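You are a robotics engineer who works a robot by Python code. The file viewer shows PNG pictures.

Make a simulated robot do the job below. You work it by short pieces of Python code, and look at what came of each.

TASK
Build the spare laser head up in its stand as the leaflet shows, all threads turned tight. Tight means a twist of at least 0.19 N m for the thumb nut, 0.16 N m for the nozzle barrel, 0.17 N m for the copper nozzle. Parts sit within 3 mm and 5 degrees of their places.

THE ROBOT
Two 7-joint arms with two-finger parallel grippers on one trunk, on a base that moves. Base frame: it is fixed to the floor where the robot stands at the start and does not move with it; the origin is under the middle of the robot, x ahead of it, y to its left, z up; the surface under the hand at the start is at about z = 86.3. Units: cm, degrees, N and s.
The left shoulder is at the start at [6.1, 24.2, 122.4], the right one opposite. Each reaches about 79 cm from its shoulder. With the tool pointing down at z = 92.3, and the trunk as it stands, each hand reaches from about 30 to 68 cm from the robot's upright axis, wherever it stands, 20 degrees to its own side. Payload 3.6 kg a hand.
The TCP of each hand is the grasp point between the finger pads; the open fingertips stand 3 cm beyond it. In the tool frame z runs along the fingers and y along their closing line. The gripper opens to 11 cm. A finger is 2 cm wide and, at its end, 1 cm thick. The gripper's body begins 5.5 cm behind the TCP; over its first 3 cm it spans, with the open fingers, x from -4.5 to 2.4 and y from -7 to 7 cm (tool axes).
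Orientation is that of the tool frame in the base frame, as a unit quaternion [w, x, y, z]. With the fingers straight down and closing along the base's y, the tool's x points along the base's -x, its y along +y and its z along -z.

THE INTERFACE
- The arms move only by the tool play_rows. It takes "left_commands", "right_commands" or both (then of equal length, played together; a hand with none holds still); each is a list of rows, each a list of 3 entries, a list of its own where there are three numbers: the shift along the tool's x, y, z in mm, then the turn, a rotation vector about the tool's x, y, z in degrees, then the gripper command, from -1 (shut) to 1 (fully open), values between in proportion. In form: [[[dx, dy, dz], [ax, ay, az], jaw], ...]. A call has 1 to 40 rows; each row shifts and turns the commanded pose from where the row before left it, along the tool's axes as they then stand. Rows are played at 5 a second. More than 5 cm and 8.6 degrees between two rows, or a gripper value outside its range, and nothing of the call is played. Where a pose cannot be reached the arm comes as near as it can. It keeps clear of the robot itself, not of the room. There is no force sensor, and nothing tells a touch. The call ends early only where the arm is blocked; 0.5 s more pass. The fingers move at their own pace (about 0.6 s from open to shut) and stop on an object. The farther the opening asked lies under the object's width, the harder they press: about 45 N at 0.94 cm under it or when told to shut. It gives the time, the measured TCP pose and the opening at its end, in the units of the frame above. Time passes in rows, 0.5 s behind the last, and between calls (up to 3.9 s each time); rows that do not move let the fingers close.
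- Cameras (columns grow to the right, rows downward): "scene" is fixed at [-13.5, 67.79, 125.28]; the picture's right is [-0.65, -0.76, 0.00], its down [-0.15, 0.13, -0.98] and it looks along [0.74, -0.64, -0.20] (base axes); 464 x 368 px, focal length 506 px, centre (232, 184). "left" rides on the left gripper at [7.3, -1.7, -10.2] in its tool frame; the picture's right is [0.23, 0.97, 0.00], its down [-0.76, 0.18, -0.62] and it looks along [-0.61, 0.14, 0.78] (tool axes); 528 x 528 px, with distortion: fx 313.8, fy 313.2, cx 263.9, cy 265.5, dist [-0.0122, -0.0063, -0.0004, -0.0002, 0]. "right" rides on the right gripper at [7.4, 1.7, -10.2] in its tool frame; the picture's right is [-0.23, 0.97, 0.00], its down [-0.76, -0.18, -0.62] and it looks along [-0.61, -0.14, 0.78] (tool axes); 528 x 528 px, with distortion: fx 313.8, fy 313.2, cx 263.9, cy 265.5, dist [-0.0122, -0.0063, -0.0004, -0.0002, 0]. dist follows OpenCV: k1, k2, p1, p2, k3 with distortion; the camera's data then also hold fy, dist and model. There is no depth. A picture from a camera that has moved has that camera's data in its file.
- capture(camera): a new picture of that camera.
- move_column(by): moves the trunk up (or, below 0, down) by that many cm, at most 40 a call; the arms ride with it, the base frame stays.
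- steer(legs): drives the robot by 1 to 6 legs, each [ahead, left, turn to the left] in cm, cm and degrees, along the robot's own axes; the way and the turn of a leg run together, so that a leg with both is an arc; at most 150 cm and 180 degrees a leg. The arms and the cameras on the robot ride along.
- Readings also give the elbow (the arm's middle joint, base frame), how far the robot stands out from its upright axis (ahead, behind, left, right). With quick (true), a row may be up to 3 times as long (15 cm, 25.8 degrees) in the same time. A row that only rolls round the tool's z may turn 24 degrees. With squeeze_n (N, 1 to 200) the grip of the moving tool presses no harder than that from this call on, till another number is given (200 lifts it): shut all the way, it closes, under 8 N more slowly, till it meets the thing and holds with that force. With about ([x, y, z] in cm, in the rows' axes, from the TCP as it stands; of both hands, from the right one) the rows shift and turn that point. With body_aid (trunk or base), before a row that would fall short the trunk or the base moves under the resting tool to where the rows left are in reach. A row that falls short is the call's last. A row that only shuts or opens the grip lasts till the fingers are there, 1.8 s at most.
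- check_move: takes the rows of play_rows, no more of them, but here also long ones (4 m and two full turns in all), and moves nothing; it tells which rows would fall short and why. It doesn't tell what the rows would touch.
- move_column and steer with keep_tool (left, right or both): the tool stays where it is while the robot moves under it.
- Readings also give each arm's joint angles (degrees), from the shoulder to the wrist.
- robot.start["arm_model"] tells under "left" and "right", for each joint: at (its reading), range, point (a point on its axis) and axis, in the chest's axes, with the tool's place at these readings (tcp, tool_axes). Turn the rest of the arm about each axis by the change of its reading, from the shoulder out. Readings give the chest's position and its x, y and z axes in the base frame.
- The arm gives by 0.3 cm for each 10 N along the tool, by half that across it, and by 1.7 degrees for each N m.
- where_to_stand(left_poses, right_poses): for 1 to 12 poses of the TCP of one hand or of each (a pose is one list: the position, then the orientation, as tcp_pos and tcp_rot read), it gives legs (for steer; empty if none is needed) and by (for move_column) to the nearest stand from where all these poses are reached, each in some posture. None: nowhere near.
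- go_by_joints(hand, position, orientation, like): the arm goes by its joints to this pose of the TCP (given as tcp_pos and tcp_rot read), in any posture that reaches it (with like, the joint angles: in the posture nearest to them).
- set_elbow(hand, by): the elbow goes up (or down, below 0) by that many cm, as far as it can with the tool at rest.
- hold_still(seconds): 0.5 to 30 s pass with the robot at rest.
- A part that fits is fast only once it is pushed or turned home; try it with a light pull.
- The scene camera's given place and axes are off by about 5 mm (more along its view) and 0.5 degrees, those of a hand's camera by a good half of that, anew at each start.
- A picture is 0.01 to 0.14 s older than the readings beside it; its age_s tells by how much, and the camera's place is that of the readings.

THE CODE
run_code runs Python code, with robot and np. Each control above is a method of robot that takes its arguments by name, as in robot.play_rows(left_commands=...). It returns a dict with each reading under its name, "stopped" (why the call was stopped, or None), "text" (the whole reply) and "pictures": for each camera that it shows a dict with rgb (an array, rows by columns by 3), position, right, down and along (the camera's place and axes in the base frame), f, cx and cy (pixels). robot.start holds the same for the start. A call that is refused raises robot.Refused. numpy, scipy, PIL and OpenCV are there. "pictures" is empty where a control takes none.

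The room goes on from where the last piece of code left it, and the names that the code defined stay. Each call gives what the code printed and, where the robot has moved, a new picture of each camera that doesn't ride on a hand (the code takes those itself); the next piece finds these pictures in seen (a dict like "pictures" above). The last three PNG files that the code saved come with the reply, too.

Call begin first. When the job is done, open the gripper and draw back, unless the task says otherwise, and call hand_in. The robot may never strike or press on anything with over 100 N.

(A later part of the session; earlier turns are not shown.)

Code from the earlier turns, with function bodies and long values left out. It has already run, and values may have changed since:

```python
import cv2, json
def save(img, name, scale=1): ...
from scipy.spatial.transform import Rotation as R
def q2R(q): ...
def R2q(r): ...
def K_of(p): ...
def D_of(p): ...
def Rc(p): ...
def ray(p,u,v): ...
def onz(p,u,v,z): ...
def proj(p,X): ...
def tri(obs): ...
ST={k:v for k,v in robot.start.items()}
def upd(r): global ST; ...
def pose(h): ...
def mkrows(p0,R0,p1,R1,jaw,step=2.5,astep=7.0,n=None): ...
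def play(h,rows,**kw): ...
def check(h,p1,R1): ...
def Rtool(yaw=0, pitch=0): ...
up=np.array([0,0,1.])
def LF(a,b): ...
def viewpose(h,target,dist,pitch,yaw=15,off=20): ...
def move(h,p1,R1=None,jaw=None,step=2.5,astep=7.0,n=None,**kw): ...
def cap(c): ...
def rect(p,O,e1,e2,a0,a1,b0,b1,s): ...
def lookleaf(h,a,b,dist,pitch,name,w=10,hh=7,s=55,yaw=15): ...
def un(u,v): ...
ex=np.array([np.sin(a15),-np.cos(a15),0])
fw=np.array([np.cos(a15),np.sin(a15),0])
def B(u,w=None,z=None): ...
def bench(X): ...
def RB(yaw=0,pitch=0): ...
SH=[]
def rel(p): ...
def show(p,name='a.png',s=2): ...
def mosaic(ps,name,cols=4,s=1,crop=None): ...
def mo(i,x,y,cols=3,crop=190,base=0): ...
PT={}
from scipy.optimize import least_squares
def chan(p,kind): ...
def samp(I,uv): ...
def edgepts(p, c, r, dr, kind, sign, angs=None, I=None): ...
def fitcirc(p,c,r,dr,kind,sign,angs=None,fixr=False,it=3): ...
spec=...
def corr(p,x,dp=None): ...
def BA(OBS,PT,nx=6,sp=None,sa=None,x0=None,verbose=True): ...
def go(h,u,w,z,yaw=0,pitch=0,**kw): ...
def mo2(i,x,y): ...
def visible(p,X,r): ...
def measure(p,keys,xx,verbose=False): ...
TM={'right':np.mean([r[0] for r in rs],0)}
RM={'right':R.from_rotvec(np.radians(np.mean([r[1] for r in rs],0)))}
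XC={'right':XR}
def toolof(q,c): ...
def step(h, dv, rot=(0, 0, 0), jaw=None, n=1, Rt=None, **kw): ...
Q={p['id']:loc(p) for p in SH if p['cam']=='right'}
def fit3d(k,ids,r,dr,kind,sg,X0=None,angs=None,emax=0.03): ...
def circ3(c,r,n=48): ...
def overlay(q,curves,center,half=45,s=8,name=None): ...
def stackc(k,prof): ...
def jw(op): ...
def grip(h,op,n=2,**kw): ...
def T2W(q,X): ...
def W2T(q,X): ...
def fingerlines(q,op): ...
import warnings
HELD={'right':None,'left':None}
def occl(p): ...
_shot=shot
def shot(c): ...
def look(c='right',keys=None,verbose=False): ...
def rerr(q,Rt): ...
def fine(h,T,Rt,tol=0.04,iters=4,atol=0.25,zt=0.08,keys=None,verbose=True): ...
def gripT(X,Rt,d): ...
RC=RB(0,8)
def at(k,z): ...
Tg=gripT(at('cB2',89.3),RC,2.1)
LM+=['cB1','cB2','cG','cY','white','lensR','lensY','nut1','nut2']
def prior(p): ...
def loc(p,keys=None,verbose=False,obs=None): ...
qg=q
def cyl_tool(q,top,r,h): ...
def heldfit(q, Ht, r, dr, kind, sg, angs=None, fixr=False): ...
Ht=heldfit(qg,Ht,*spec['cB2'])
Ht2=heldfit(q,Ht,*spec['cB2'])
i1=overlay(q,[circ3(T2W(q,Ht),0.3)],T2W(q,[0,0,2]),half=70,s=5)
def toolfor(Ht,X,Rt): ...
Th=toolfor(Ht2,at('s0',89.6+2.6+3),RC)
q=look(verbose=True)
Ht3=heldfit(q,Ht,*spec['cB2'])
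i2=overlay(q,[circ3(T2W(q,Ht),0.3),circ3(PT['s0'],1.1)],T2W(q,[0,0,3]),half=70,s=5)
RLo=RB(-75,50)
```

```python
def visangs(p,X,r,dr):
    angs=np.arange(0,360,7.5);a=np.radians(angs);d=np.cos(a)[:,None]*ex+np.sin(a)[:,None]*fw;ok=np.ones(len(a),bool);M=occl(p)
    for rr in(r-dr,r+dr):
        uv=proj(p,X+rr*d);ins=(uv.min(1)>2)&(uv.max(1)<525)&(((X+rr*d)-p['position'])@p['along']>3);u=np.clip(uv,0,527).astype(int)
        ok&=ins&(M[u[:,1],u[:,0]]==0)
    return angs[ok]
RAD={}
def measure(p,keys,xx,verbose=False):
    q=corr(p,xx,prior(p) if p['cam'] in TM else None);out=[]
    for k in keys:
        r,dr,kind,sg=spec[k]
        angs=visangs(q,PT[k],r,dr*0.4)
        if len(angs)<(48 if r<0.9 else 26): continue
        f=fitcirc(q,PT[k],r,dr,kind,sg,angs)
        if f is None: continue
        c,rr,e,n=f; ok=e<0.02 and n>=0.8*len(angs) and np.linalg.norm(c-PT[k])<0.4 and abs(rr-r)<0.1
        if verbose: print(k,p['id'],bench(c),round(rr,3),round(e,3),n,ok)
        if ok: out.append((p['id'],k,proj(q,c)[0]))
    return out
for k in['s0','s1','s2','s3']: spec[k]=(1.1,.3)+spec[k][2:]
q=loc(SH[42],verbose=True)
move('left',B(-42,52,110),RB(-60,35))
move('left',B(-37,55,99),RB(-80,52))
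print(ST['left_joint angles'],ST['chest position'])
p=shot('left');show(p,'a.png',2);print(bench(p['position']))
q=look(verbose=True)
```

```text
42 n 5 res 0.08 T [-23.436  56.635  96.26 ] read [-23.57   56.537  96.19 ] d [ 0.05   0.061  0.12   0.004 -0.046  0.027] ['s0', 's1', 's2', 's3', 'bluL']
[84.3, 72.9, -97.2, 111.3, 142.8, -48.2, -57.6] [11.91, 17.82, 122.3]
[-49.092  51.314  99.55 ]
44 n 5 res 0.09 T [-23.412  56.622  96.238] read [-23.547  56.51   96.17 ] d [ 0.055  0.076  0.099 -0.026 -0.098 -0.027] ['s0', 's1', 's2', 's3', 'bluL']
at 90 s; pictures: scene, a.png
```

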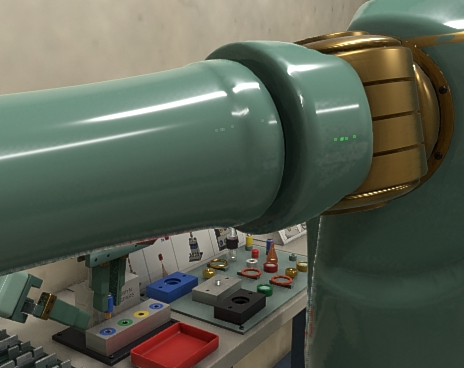

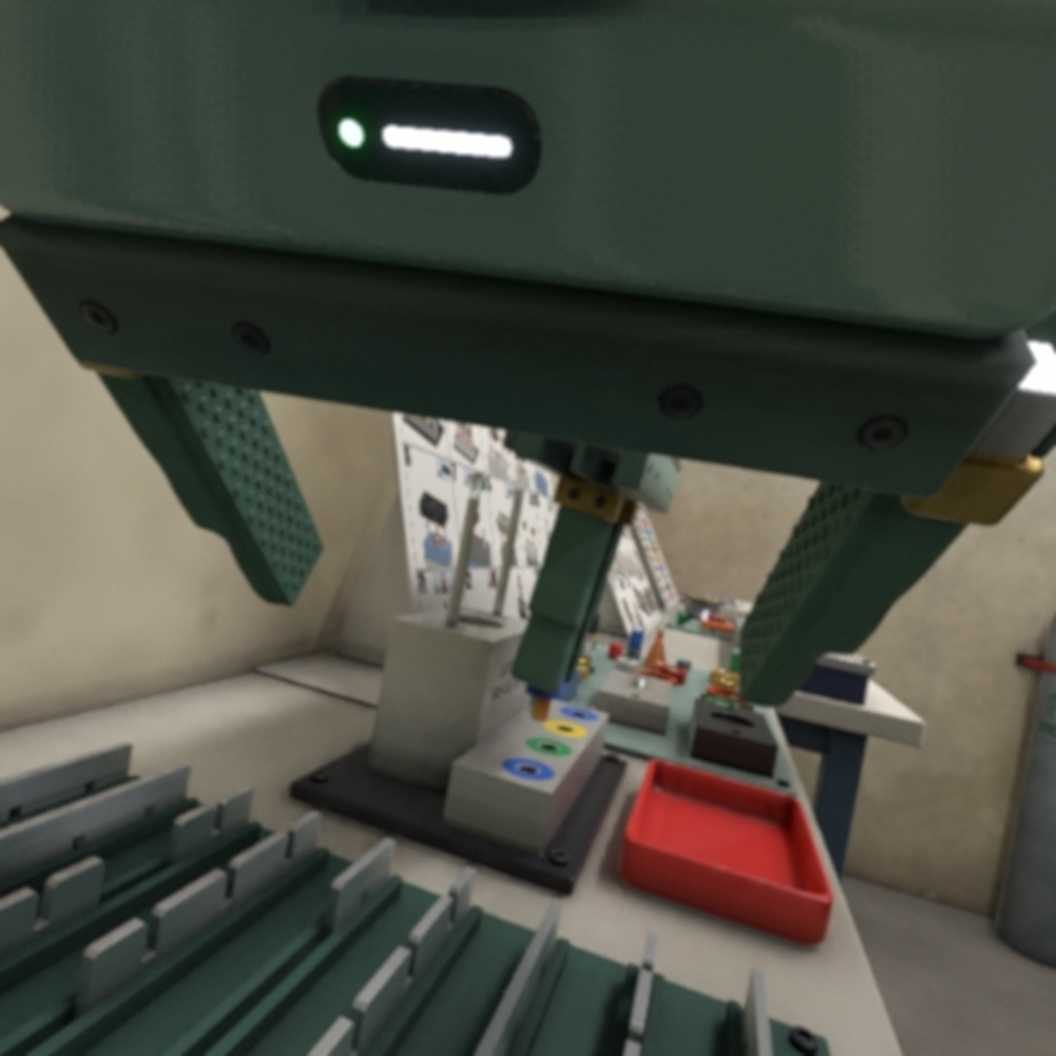

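```python
rs=[rel(p) for p in SH if p['cam']=='left'];TM['left']=np.mean([r[0] for r in rs],0);RM['left']=R.from_rotvec(np.radians(np.mean([r[1] for r in rs],0)));XC['left']=np.zeros(6)
print(TM['left'],rs)
def locL(p,keys,x=None):
    x=XC['left'];d0=prior(p);obs=measure(p,keys,x,verbose=False)
    if len(obs):
        Xs=np.array([PT[o[1]] for o in obs]);uv=np.array([o[2] for o in obs])
        f=lambda d:np.r_[((proj(corr(p,x,d),Xs)-uv)/0.2).ravel(),(d-d0)[:3]/0.2,(d-d0)[3:]/0.25]
        s=least_squares(f,d0,loss='soft_l1');d=s.x
    else: d=d0
    q=corr(p,x,d);q['T'],q['TR']=toolof(q,'left');q['d']=d;q['used']=[o[1] for o in obs];return q
def align(Ht,X,Rt,**kw):
    # bring held point Ht to X using the camera's estimate of the tool pose
    for i in range(kw.get('iters',4)+1):
        q=look('right',kw.get('keys'));e=bench(X-T2W(q,Ht));ea=rerr(q,Rt)
        print(' align n',q['n'],'res',round(q['res'],2),'err',e,'ang',ea)
        at_=kw.get('atol',0.45)
        if (np.hypot(e[0],e[1])<kw.get('tol',0.035) and abs(e[2])<kw.get('zt',0.12) and np.abs(ea).max()<at_) or i==kw.get('iters',4): break
        assert np.linalg.norm(e)<1.0
        if np.abs(ea).max()>=at_: e=bench(toolfor(Ht,X,Rt)-q['T'])
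        else: ea=(0,0,0)
        step('right',e*(1 if i==0 else 0.85),ea,Rt=q['TR'])
    return q
Ht=Ht3
X=at('s0',93.6)
step('right',bench(X-T2W(q,Ht)),n=3,Rt=q['TR'])
q=align(Ht,X,RC)
ql=locL(shot('left'),['s0','s1','s2','s3']);print(ql['used'],ql['d'])
def coup(top): return [circ3(top,0.3),circ3(top-2.6*up,0.8),circ3(top-3.7*up,0.38)]
top=T2W(q,Ht)
i1=overlay(q,coup(top)+[circ3(PT['s0'],1.1),circ3(PT['s0'],0.42)],T2W(q,[0,0,3]),half=50,s=8)
i2=overlay(ql,coup(top)+[circ3(PT['s0'],1.1),circ3(PT['s0'],0.42)],top-3*up,half=40,s=10)
save(np.hstack([i1,i2]),'a.png')
```

```text
[  7.383  -1.614 -10.273] [(array([  7.383,  -1.614, -10.273]), array([-32.573, -25.875,  73.663]))]
 align n 5 res 0.19 err [ 0.038 -0.055  0.019] ang [-0.177 -0.373 -0.333]
 align n 4 res 0.12 err [0.064 0.014 0.012] ang [-0.191 -0.362 -0.373]
 align n 4 res 0.14 err [ 0.072  0.011 -0.002] ang [-0.2   -0.366 -0.389]
 align n 5 res 0.22 err [-0.085  0.025 -0.003] ang [-0.111 -0.379 -0.325]
 align n 4 res 0.13 err [-0.006  0.031 -0.021] ang [-0.126 -0.402 -0.34 ]
[] [-0.004  0.042  0.01   0.018 -0.032 -0.067]
at 93 s; pictures: scene, a.png
```

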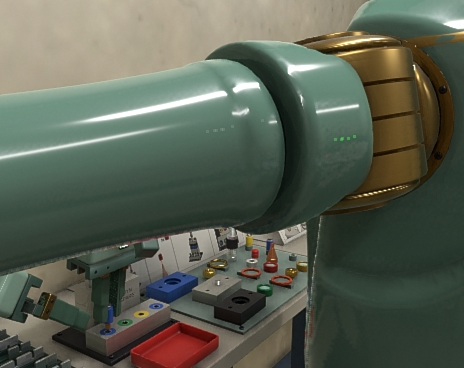

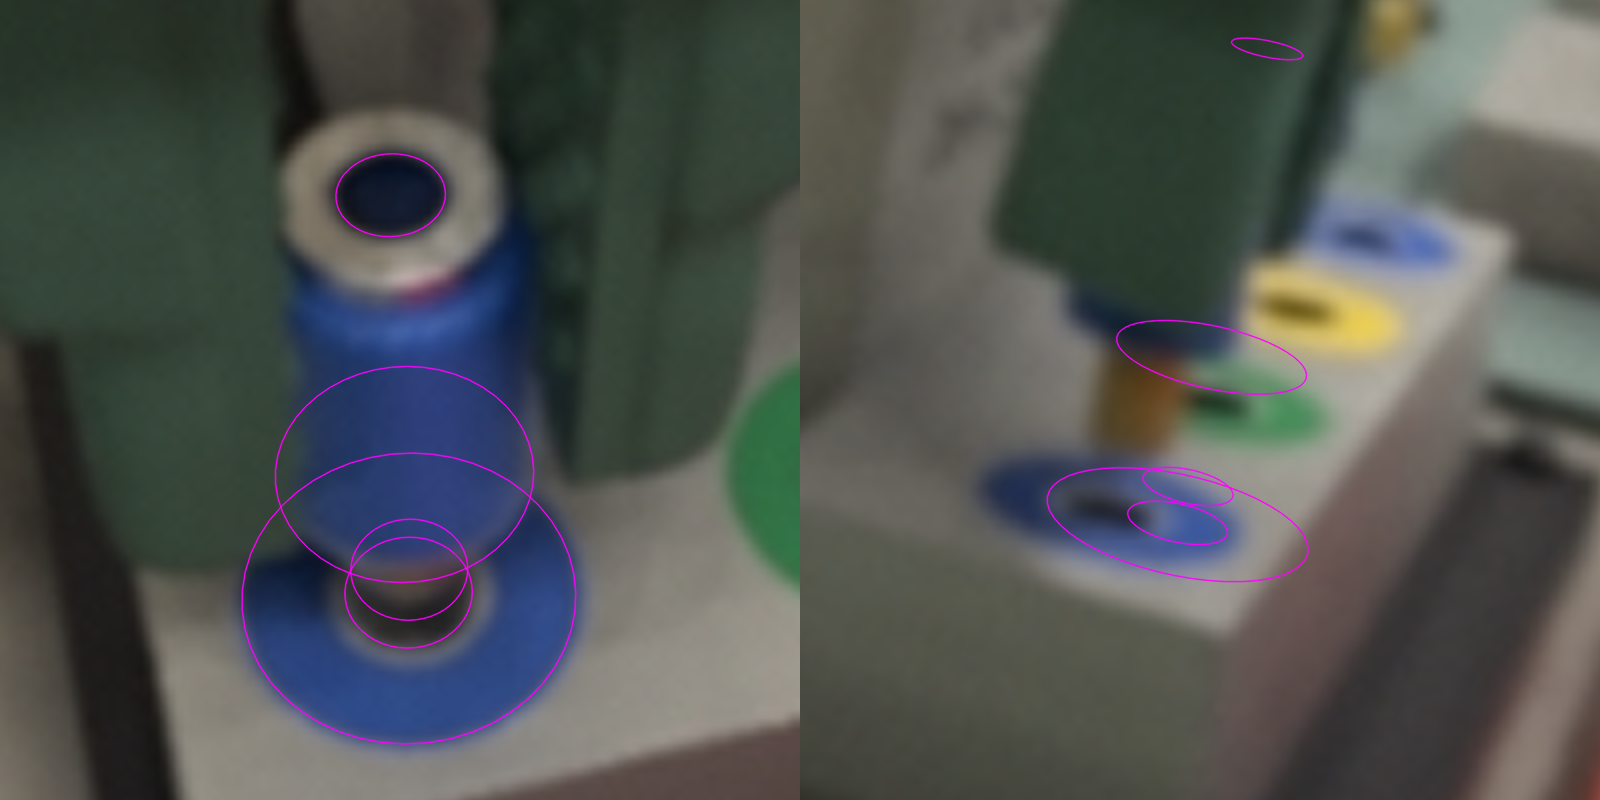

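```python
def descend(Ht,steps,keys=None,n=2,ref=None):
    q=look('right',keys);z0=T2W(q,Ht)[2];c=0
    for d in steps:
        step('right',(0,0,-d),n=n,Rt=q['TR']);c+=d
        q=look('right',keys);P_=bench(T2W(q,Ht))
        print(' down',round(c,2),'pos',P_,'lag',round(P_[2]-(z0-c),2),'n',q['n'],'ang',rerr(q,ref) if ref is not None else '')
    return q
q=descend(Ht,[0.5,0.4,0.4,0.3,0.3],ref=RC)
heldfit(q,Ht,*spec['cB2'])
XC['left']=np.array([0,0,0,0.1,-1.1,0]);
pl=shot('left')
for sg in(1,-1):
    XC['left']=np.array([0,0,0,-0.2*sg,1.15*sg,0]);ql=locL(pl,['s0','s1','s2','s3']);print(sg,ql['used'],ql['d'],proj(ql,PT['s0']))
i1=overlay(q,[],T2W(q,[0,0,3]),half=50,s=8)
i2=overlay(ql,[],PT['s0']+up,half=40,s=10)
save(np.hstack([i1,i2]),'a.png')
```

```text
down 0.5 pos [-23.52   56.87   93.153] lag 0.03 n 4 ang [-0.105 -0.402 -0.311]
 down 0.9 pos [-23.529  56.943  92.9  ] lag 0.18 n 4 ang [ 0.057 -0.172 -0.312]
 down 1.3 pos [-23.539  56.953  92.623] lag 0.3 n 4 ang [-0.019 -0.274 -0.366]
 down 1.6 pos [-23.527  56.967  92.445] lag 0.43 n 4 ang [-0.178 -0.082 -0.45 ]
 down 1.9 pos [-23.538  56.952  92.083] lag 0.36 n 4 ang [-0.163 -0.103 -0.44 ]
  held shift [ 0. -0.  0.] r 0.317 e 0.002 48
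1 [] [-0.004  0.047  0.01   0.008 -0.031 -0.063] [[250.307 140.39 ]]
-1 [] [-0.004  0.047  0.01   0.008 -0.031 -0.063] [[262.91 143.02]]
at 97 s; pictures: scene, a.png
```

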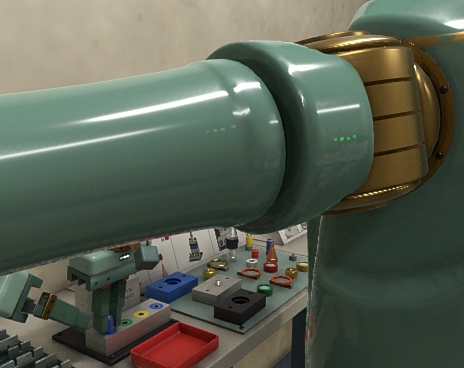

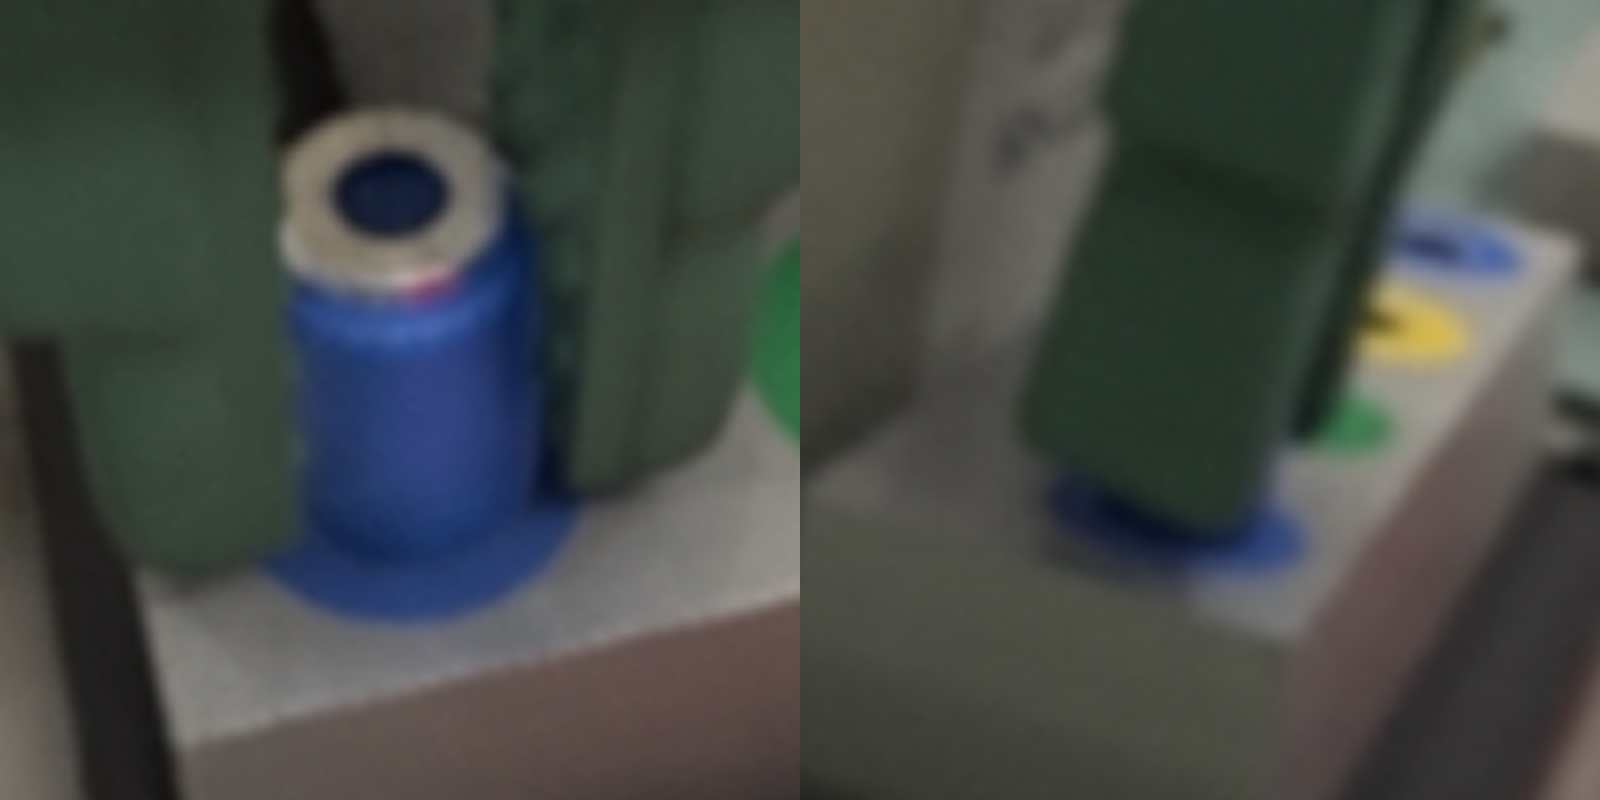

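```python
q=descend(Ht,[0.3,0.3],ref=RC)
heldfit(q,Ht,*spec['cB2'])
step('right',(0,0,0.95),n=2,Rt=q['TR']);q=look();print('eased',bench(T2W(q,Ht)))
step('right',(0,0,0.2),n=1,Rt=q['TR']);q=look();print('light pull',bench(T2W(q,Ht)))
step('right',(0,0,-0.35),n=1,Rt=q['TR']);q=look();print('back',bench(T2W(q,Ht)))
heldfit(q,Ht,*spec['cB2'])
```

```text
down 0.3 pos [-23.538  56.932  92.006] lag 0.23 n 4 ang [-0.059  0.052 -0.452]
 down 0.6 pos [-23.524  56.936  91.983] lag 0.5 n 4 ang [-0.018  0.255 -0.494]
  held shift [-0.001  0.001  0.   ] r 0.319 e 0.002 48
eased [-23.522  56.962  91.967]
light pull [-23.532  56.954  91.991]
back [-23.533  56.949  92.006]
  held shift [-0.002 -0.001  0.   ] r 0.316 e 0.002 48
at 99 s; pictures: scene
```

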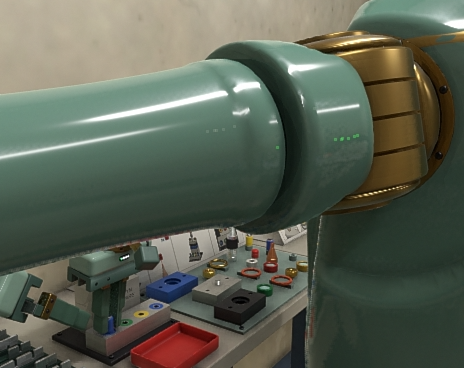

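```python
def release(op,lift=6,h='right'):
    print('opening',grip(h,op,n=3));HELD[h]=None
    Rt=pose(h)[1];step(h,(0,0,min(lift,3)),n=3,Rt=Rt)
    if lift>3: step(h,(0,0,lift-3),n=int(np.ceil((lift-3)/2.5)),Rt=Rt)
def pick_coup(k):
    Tg=gripT(at(k,89.35),RC,2.1)
    go('right',-8,50,103,0,8,jaw=jw(3.0))
    b=bench(Tg);go('right',b[0],b[1],102,0,8)
    move('right',Tg+2.8*up,RC,step=2)
    q=fine('right',Tg+2.8*up,RC,tol=0.07,atol=0.5,zt=0.2,iters=2)
    step('right',(0,0,Tg[2]-q['T'][2]),n=3,Rt=q['TR'])
    q=fine('right',Tg,RC,tol=0.08,atol=0.6,zt=0.15,iters=2)
    LM.remove(k)
    op=grip('right',0,n=3,squeeze_n=45);print('grip',op);assert 1.3<op<1.7
    q=look();Ht=heldfit(q,W2T(q,PT[k]),*spec[k]);HELD['right']=cyl_tool(q,PT[k],0.9,3.5)
    step('right',(0,0,2),n=4,Rt=q['TR']);step('right',(0,0,9),n=4,Rt=q['TR'])
    q=look();Ht=heldfit(q,Ht,*spec[k]);return Ht
def hover_coup(k,s,Ht):
    go('right',-8,51,103,0,8)
    Th=toolfor(Ht,at(s,96.5),RC)
    move('right',Th+2*up+B(0,-1.5,0),RC);move('right',Th,RC)
    q=look();X=at(s,93.5)
    step('right',bench(X-T2W(q,Ht)),n=3,Rt=q['TR'])
    q=align(Ht,X,RC,tol=0.045);heldfit(q,Ht,*spec[k])
    top=T2W(q,Ht);pl=corr(shot('left'),XC['left'])
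    i1=overlay(q,[circ3(top,0.3),circ3(top-2.4*up,0.75),circ3(PT[s],1.1),circ3(PT[s],0.42)],T2W(q,[0,0,3]),half=50,s=7)
    i2=overlay(pl,[],top-3*up,half=35,s=10)
    save(np.hstack([i1,i2]),'a.png');return q
release(2.5,lift=7)
PT['t0']=at('s0',92.0);spec['t0']=(0.31,0.2,'r',1);LM.append('t0')
Ht=pick_coup('cG')
q=hover_coup('cG','s1',Ht)
```

```text
opening 2.53
 fine n 7 res 0.52 err [-0.11   0.059 -0.056] ang [ 0.17   0.178 -0.126]
 fine n 7 res 0.44 err [ 0.042 -0.026 -0.02 ] ang [ 0.171  0.158 -0.173]
 fine n 4 res 0.37 err [ 0.083 -0.118 -0.01 ] ang [ 0.197  0.191 -0.095]
 fine n 4 res 0.41 err [ 0.021 -0.095  0.025] ang [ 0.185  0.145 -0.098]
 fine n 4 res 0.43 err [-0.006  0.111 -0.033] ang [ 0.185  0.18  -0.074]
grip 1.43
  held shift [-0.028  0.018  0.   ] r 0.316 e 0.005 48
  held shift [0.003 0.001 0.   ] r 0.316 e 0.004 48
 align n 7 res 0.18 err [-0.009 -0.044 -0.065] ang [-0.135 -0.053 -0.049]
  held shift [0.002 0.003 0.   ] r 0.316 e 0.003 48
at 122 s; pictures: scene, a.png
```

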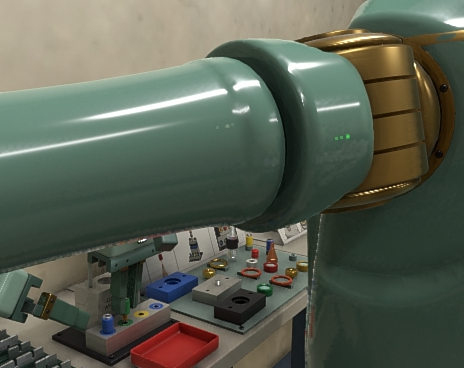

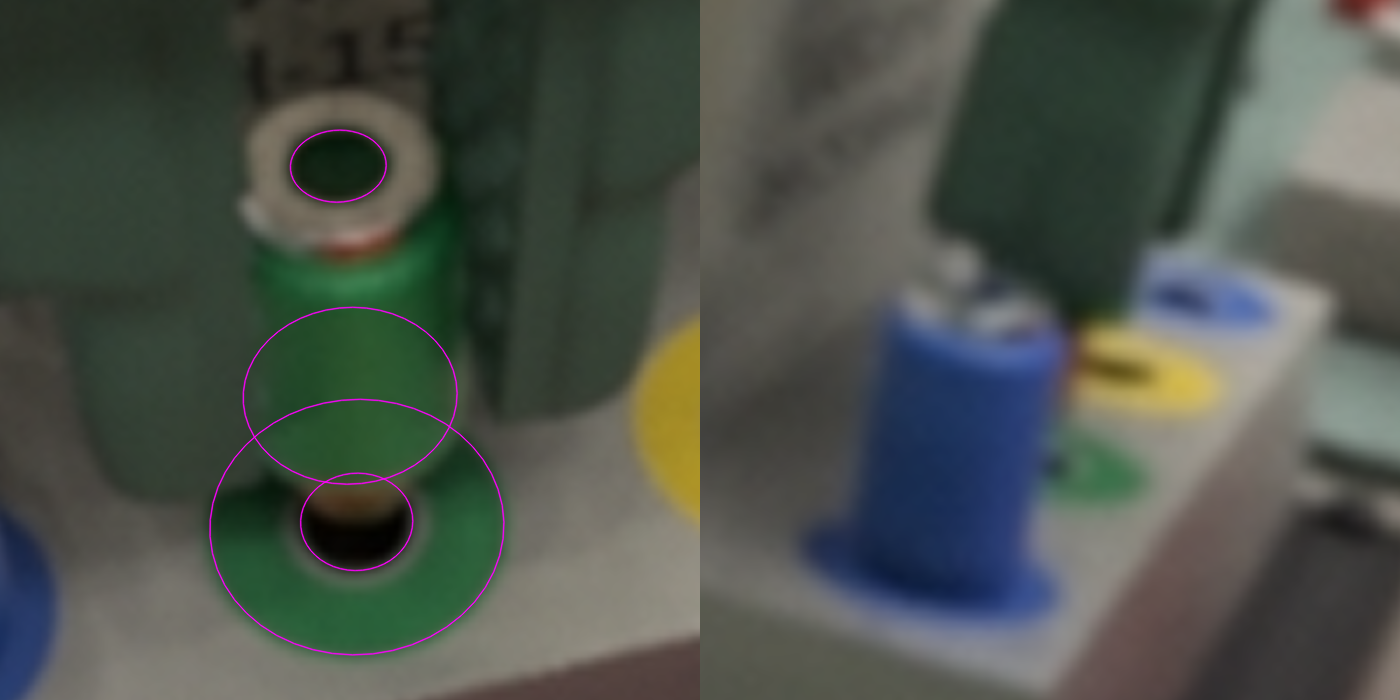

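```python
def seat_coup(k,s,Ht):
    q=descend(Ht,[0.7,0.5,0.5,0.3,0.3],ref=RC)
    heldfit(q,Ht,*spec[k]);z=T2W(q,Ht)[2]
    assert z<92.12,z
    step('right',(0,0,1.0),n=2,Rt=q['TR']);q=look();print('light pull',bench(T2W(q,Ht)))
    step('right',(0,0,-0.35),n=1,Rt=q['TR']);q=look();print('back',bench(T2W(q,Ht)))
    release(2.4,lift=7)
    t='t'+s[1];PT[t]=at(s,92.0);spec[t]=spec[k];LM.append(t)
seat_coup('cG','s1',Ht)
Ht=pick_coup('cY')
q=hover_coup('cY','s2',Ht)
```

```text
down 0.7 pos [-20.151  56.933  92.916] lag 0.05 n 5 ang [ 0.074 -0.055 -0.014]
 down 1.2 pos [-20.161  56.915  92.634] lag 0.27 n 5 ang [ 0.02   0.023 -0.034]
 down 1.7 pos [-20.157  56.925  92.195] lag 0.33 n 5 ang [ 0.055 -0.086 -0.031]
 down 2.0 pos [-20.16  56.91  92.07] lag 0.5 n 5 ang [ 0.036  0.211 -0.082]
 down 2.3 pos [-20.157  56.914  92.062] lag 0.8 n 5 ang [ 0.071  0.168 -0.049]
  held shift [0.003 0.005 0.   ] r 0.316 e 0.003 48
light pull [-20.152  56.916  92.086]
back [-20.152  56.916  92.088]
opening 2.42
 fine n 2 res 0.12 err [-0.071  0.166 -0.142] ang [ 0.054 -0.208 -0.125]
 fine n 2 res 0.13 err [-0.064  0.122 -0.104] ang [ 0.04  -0.222 -0.173]
 fine n 2 res 0.12 err [-0.022 -0.033 -0.011] ang [ 0.068 -0.244 -0.167]
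 fine n 2 res 0.13 err [ 0.023 -0.022  0.06 ] ang [-0.021 -0.304 -0.178]
grip 1.42
  held shift [ 0.003 -0.104  0.   ] r 0.317 e 0.003 48
  held shift [-0.002 -0.001  0.   ] r 0.318 e 0.003 48
 align n 7 res 0.62 err [ 0.031  0.049 -0.031] ang [-0.09   0.086  0.051]
 align n 7 res 0.52 err [ 0.025 -0.025  0.023] ang [-0.076  0.133  0.041]
  held shift [0.002 0.004 0.   ] r 0.318 e 0.002 48
at 151 s; pictures: scene, a.png
```

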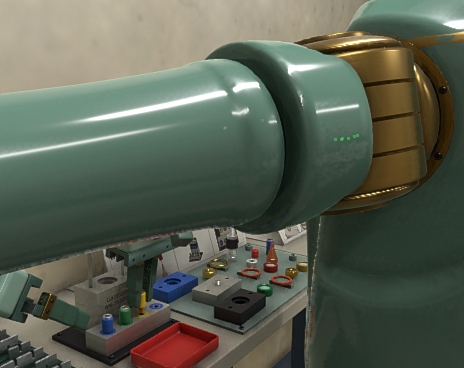

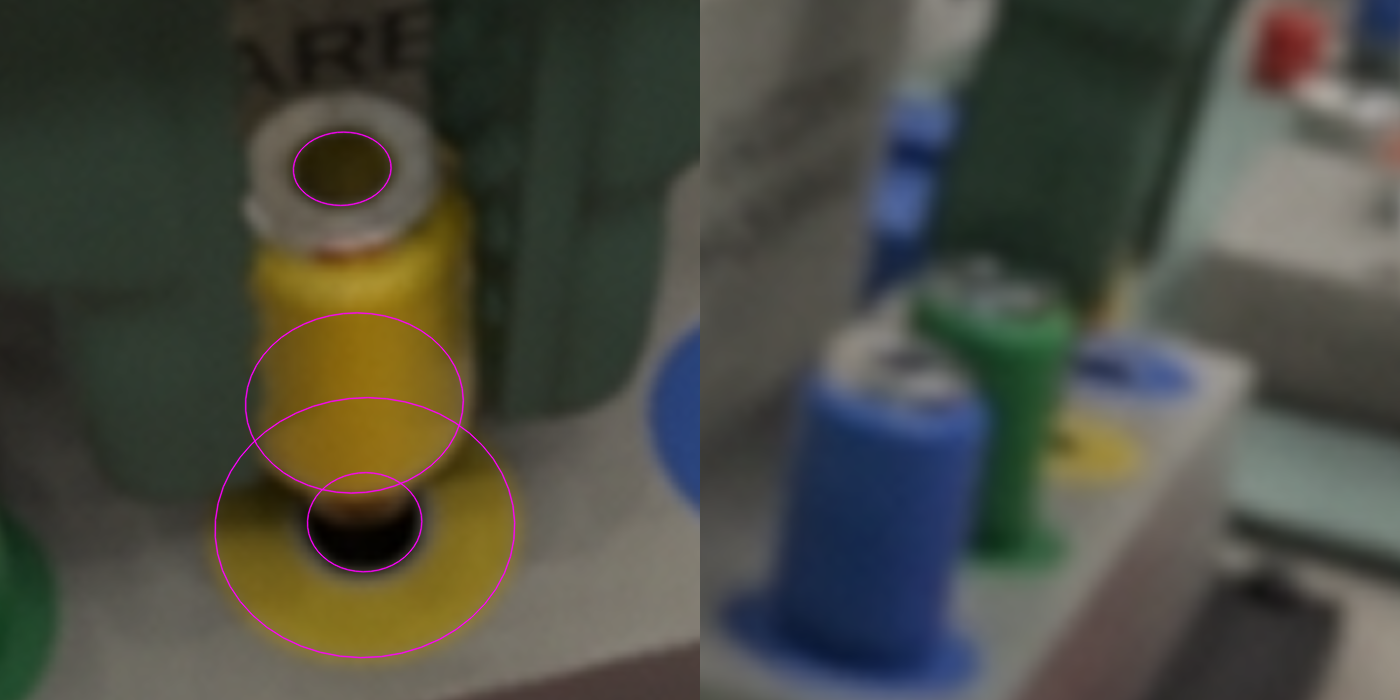

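```python
def seat_coup(k,s,Ht):
    q=descend(Ht,[0.7,0.5,0.5,0.3,0.3],ref=RC)
    heldfit(q,Ht,*spec[k]);z=T2W(q,Ht)[2]
    assert z<92.2,z
    step('right',(0,0,1.0),n=2,Rt=q['TR']);q=look();print('light pull',bench(T2W(q,Ht)))
    step('right',(0,0,-0.35),n=1,Rt=q['TR']);q=look();print('back',bench(T2W(q,Ht)))
    release(2.4,lift=7)
    t='t'+s[1];PT[t]=at(s,92.03);spec[t]=spec[k];LM.append(t)
seat_coup('cY','s2',Ht)
Ht=pick_coup('cB1')
q=hover_coup('cB1','s3',Ht)
```

```text
down 0.7 pos [-16.773  56.869  92.851] lag 0.07 n 6 ang [-0.028 -0.128  0.069]
 down 1.2 pos [-16.767  56.857  92.635] lag 0.36 n 6 ang [0.078 0.008 0.034]
 down 1.7 pos [-16.776  56.862  92.155] lag 0.38 n 6 ang [-0.042 -0.098  0.001]
 down 2.0 pos [-16.779  56.859  92.149] lag 0.67 n 6 ang [-0.061  0.    -0.001]
 down 2.3 pos [-16.778  56.859  92.138] lag 0.96 n 6 ang [-0.006  0.071  0.002]
  held shift [0.009 0.014 0.   ] r 0.317 e 0.003 48
light pull [-16.771  56.857  92.151]
back [-16.771  56.86   92.154]
opening 2.43
off by 0.37 0.4 time_s: 163.3
left_tcp_pos: [43.42, 49.89, 99.09]
left_tcp_rot: [0.371, 0.486, 0.756, -0.237]
left_opening: 11.02
left_joint angles: [84.0, 72.5, -98.1, 110.7, 142.9, -47.5, -58.6]
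left_elbow: [10.98, 72.28, 119.68]
right_tcp_pos: [62.51, -9.71, 102.1]
right_tcp_rot: [0.071, -0.127, 0.989, 0.008]
ri
 fine n 4 res 0.22 err [ 0.068 -0.058 -0.   ] ang [-0.244 -0.169  0.093]
 fine n 3 res 0.21 err [ 0.034 -0.022 -0.074] ang [-0.203 -0.083  0.159]
 fine n 3 res 0.3 err [0.036 0.018 0.034] ang [-0.165 -0.129  0.153]
grip 1.45
  held shift [-0.03   0.089  0.   ] r 0.319 e 0.002 48
  held shift [-0.001 -0.003  0.   ] r 0.319 e 0.003 48
 align n 8 res 0.5 err [ 0.053 -0.031 -0.018] ang [ 0.235 -0.429  0.072]
 align n 8 res 0.63 err [-0.009  0.043  0.023] ang [ 0.279 -0.405  0.041]
  held shift [-0.001  0.006  0.   ] r 0.317 e 0.004 48
at 176 s; pictures: scene, a.png
```

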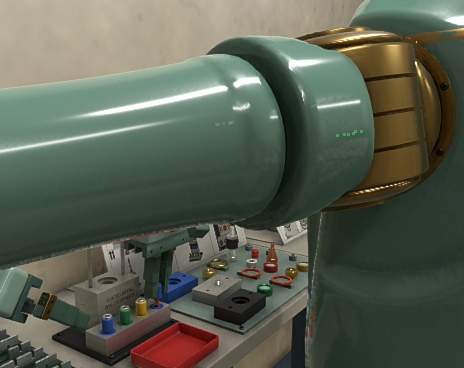

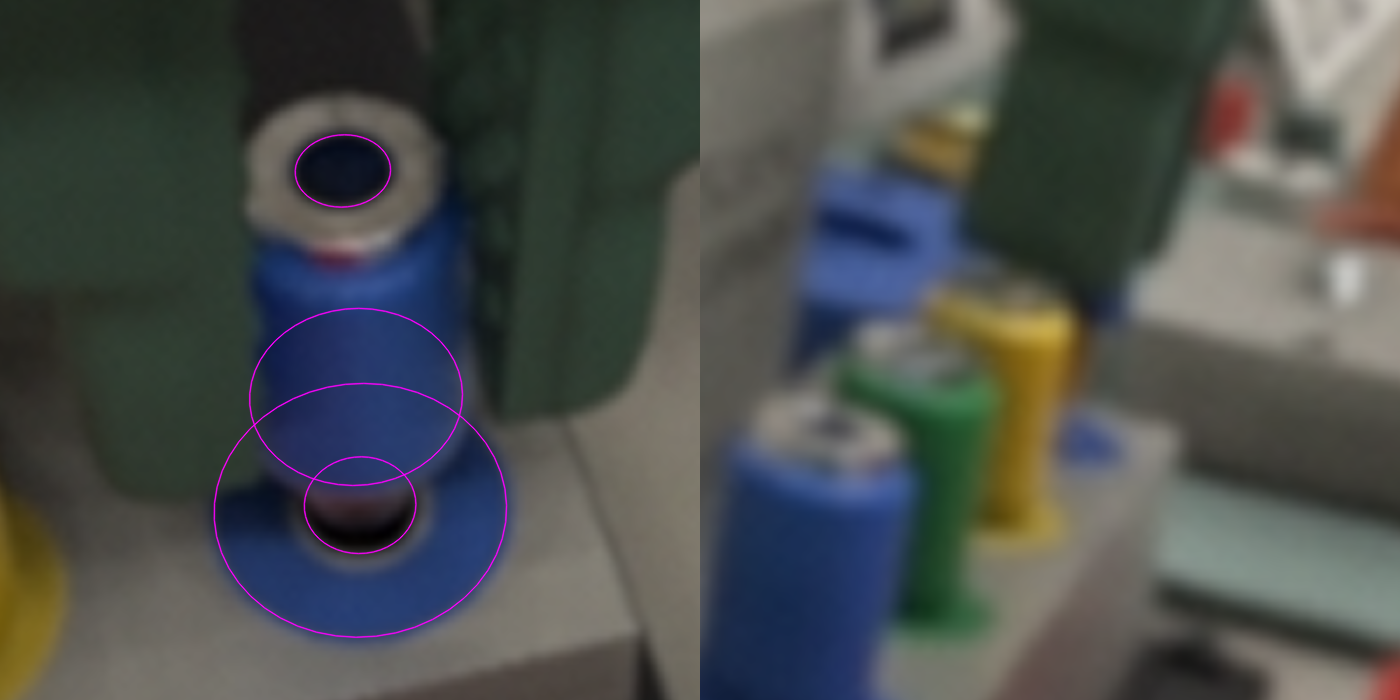

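```python
step('right',(0,0.06,0),Rt=q['TR'])
seat_coup('cB1','s3',Ht)
n0=len(SH)
go('right',-17,54,108,0,0,jaw=1)
for v in [(-19,58,108,0,0),(-19,60,108,-35,0),(-15,56,108,15,-10),(-17,53,106,10,18)]:
    go('right',*v); q=look(keys=[k for k in LM if k[0]!='t'],verbose=True)
mosaic(SH[n0:],'a.png',cols=2,crop=190,s=1.5)
ids=list(range(n0,len(SH)))
for t in['t0','t1','t2','t3']: fit3d(t,ids,*spec[t])
```

```text
down 0.7 pos [-13.328  57.037  92.926] lag 0.11 n 8 ang [ 0.166 -0.285  0.049]
 down 1.2 pos [-13.336  57.044  92.554] lag 0.24 n 8 ang [ 0.034 -0.315  0.012]
 down 1.7 pos [-13.337  57.032  92.325] lag 0.51 n 7 ang [ 0.035 -0.086 -0.013]
 down 2.0 pos [-13.334  57.038  91.946] lag 0.43 n 6 ang [ 0.073 -0.246  0.024]
 down 2.3 pos [-13.326  57.036  91.936] lag 0.72 n 6 ang [ 0.185 -0.208  0.052]
  held shift [-0.002  0.004  0.   ] r 0.317 e 0.002 48
light pull [-13.338  57.053  91.937]
back [-13.334  57.047  91.99 ]
opening 2.42
off by 0.37 0.5 time_s: 184.7
left_tcp_pos: [43.59, 49.78, 98.94]
left_tcp_rot: [0.371, 0.486, 0.756, -0.237]
left_opening: 11.02
left_joint angles: [84.5, 72.8, -98.0, 111.1, 142.8, -47.7, -58.1]
left_elbow: [11.2, 72.58, 119.54]
right_tcp_pos: [47.48, 30.22, 107.84]
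right_tcp_rot: [0.004, -0.131, 0.991, 0.0]
righ
117 n 11 res 0.33 T [-18.94   58.162 108.136] read [-18.956  58.189 108.08 ] d [ 0.037 -0.034 -0.    -0.029  0.034  0.022] ['s0', 's1', 's2', 's3', 'brass', 'greyL', 'greyR', 'blkL', 'bluL', 'bluR', 'nut1']
118 n 13 res 0.42 T [-19.036  60.055 107.973] read [-19.038  60.199 107.89 ] d [-0.077  0.041  0.075  0.056  0.053 -0.022] ['s0', 's1', 's2', 's3', 'scrFL', 'ringB', 'greyL', 'blkL', 'blkR', 'bluL', 'bluR', 'lensG', 'lensR']
119 n 12 res 0.21 T [-14.985  55.842 108.121] read [-14.961  55.866 108.07 ] d [ 0.043 -0.073  0.048  0.038 -0.004 -0.12 ] ['s0', 's1', 's3', 'scrFL', 'brass', 'greyL', 'greyR', 'blkL', 'blkR', 'bluL', 'lensG', 'nut1']
120 n 7 res 0.09 T [-17.023  53.018 106.061] read [-17.069  53.097 106.13 ] d [ 0.02  -0.113  0.054  0.028  0.047  0.002] ['s0', 's1', 's2', 's3', 'greyL', 'bluL', 'bluR']
t0 [-23.53   56.919  92.038] r 0.304 n 4 err 0.011
t1 [-20.125  56.955  92.071] r 0.298 n 4 err 0.022
t2 [-16.746  56.968  92.106] r 0.288 n 4 err 0.02
t3 [-13.356  56.974  92.092] r 0.298 n 4 err 0.011
at 191 s; pictures: scene, a.png
```

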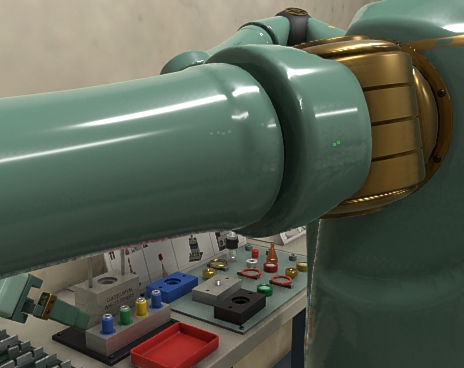

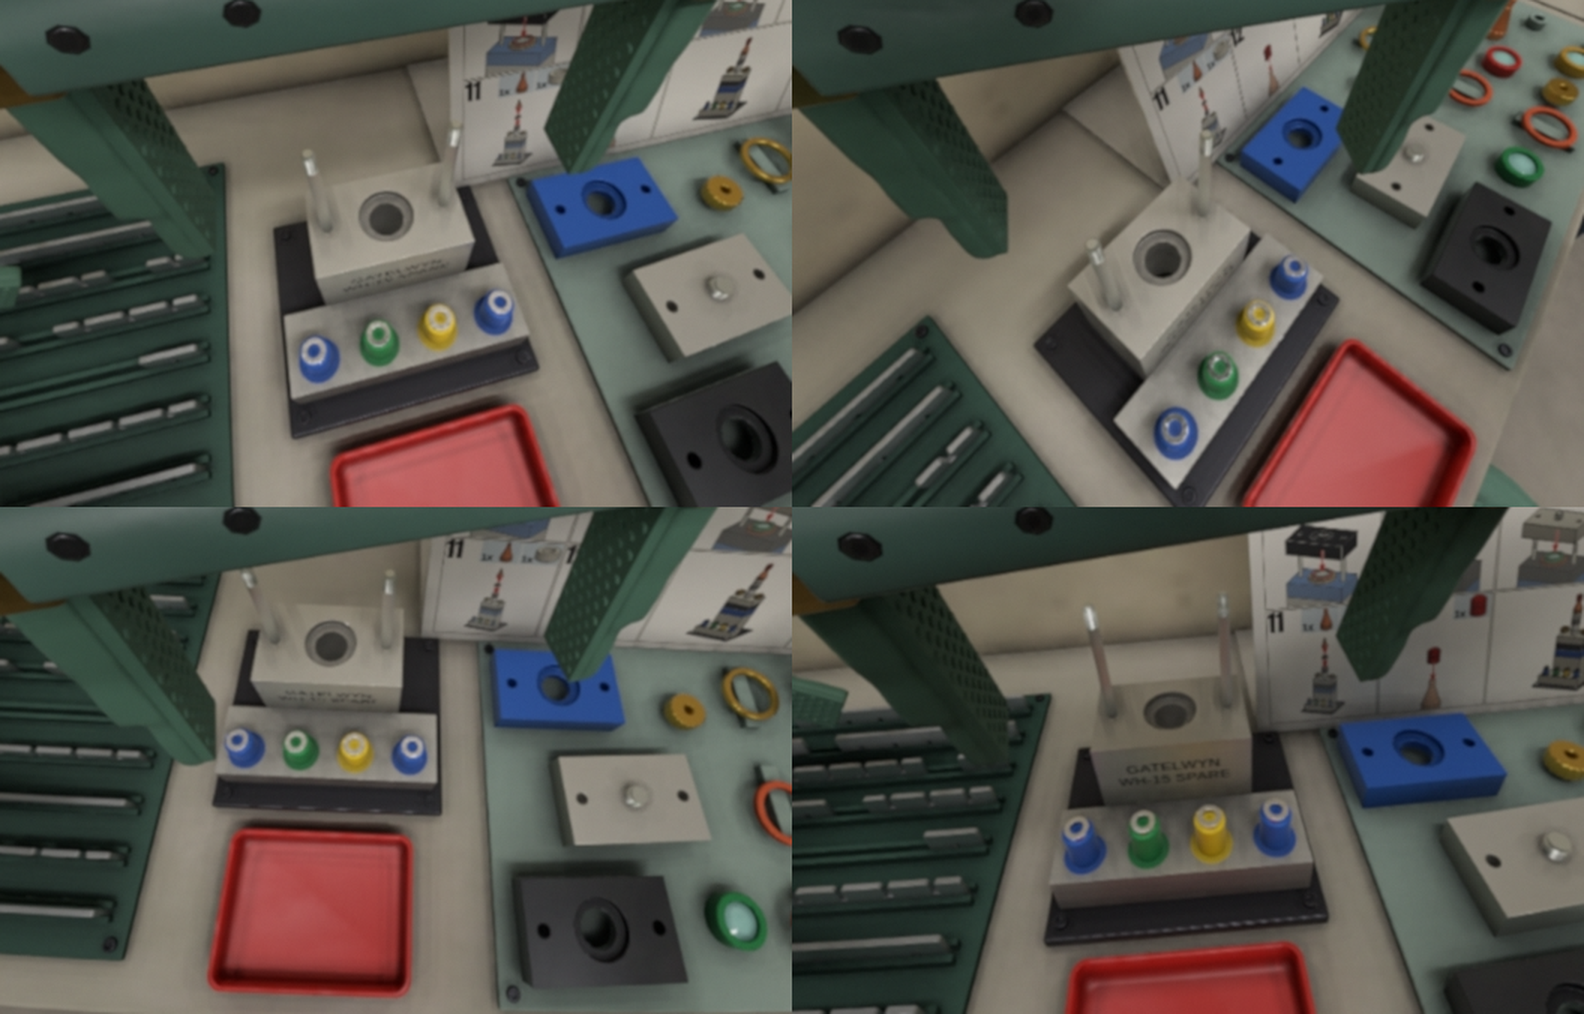

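```python
for i in range(4): PT[f't{i}']=at(f's{i}',92.08)
ids=[8,9,10,11,12,13,117,118,119,120]
for i in ids[:6]:
    SH[i]['held']=None
for i in ids[6:]: Q[i]=loc(SH[i])
Xb=fit3d('bore',ids,1.53,0.25,'lum',1,emax=0.04)
Xi=fit3d('bore',ids,1.0,0.25,'lum',1,X0=Xb-0.7*up,emax=0.04)
Xs=fit3d('x',ids,0.4,0.3,'lum',1,X0=B(-7.1,65.4,86.9));PT['scrBL']=Xs;spec['scrBL']=spec['scrFL'];LM.append('scrBL')
c=bench(Xb)
def standlines(c,zt):
    out=[circ3(B(c[0],c[1],zt),1.55)]
    for s in(-1,1):
        for z in(zt,101.8): out.append(circ3(B(c[0]+3.293*s,c[1]+0.011*s,z),0.25))
    out.append(np.array([B(c[0]+a*4.4,c[1]+b*2.7,zt) for a,b in[(-1,-1),(1,-1),(1,1),(-1,1),(-1,-1)]]))
    return out
ims=[overlay(Q[i],standlines(c,c[2]),Xb+3*up,half=75,s=5) for i in(117,118,119,120)]
save(np.vstack([np.hstack(ims[:2]),np.hstack(ims[2:])]),'a.png')
```

```text
bore [-18.471  62.332  94.349] r 1.535 n 9 err 0.021
bore [-18.468  62.338  93.871] r 0.96 n 9 err 0.026
x [-7.16  66.082 86.837] r 0.379 n 8 err 0.034
at 191 s; pictures: a.png
```

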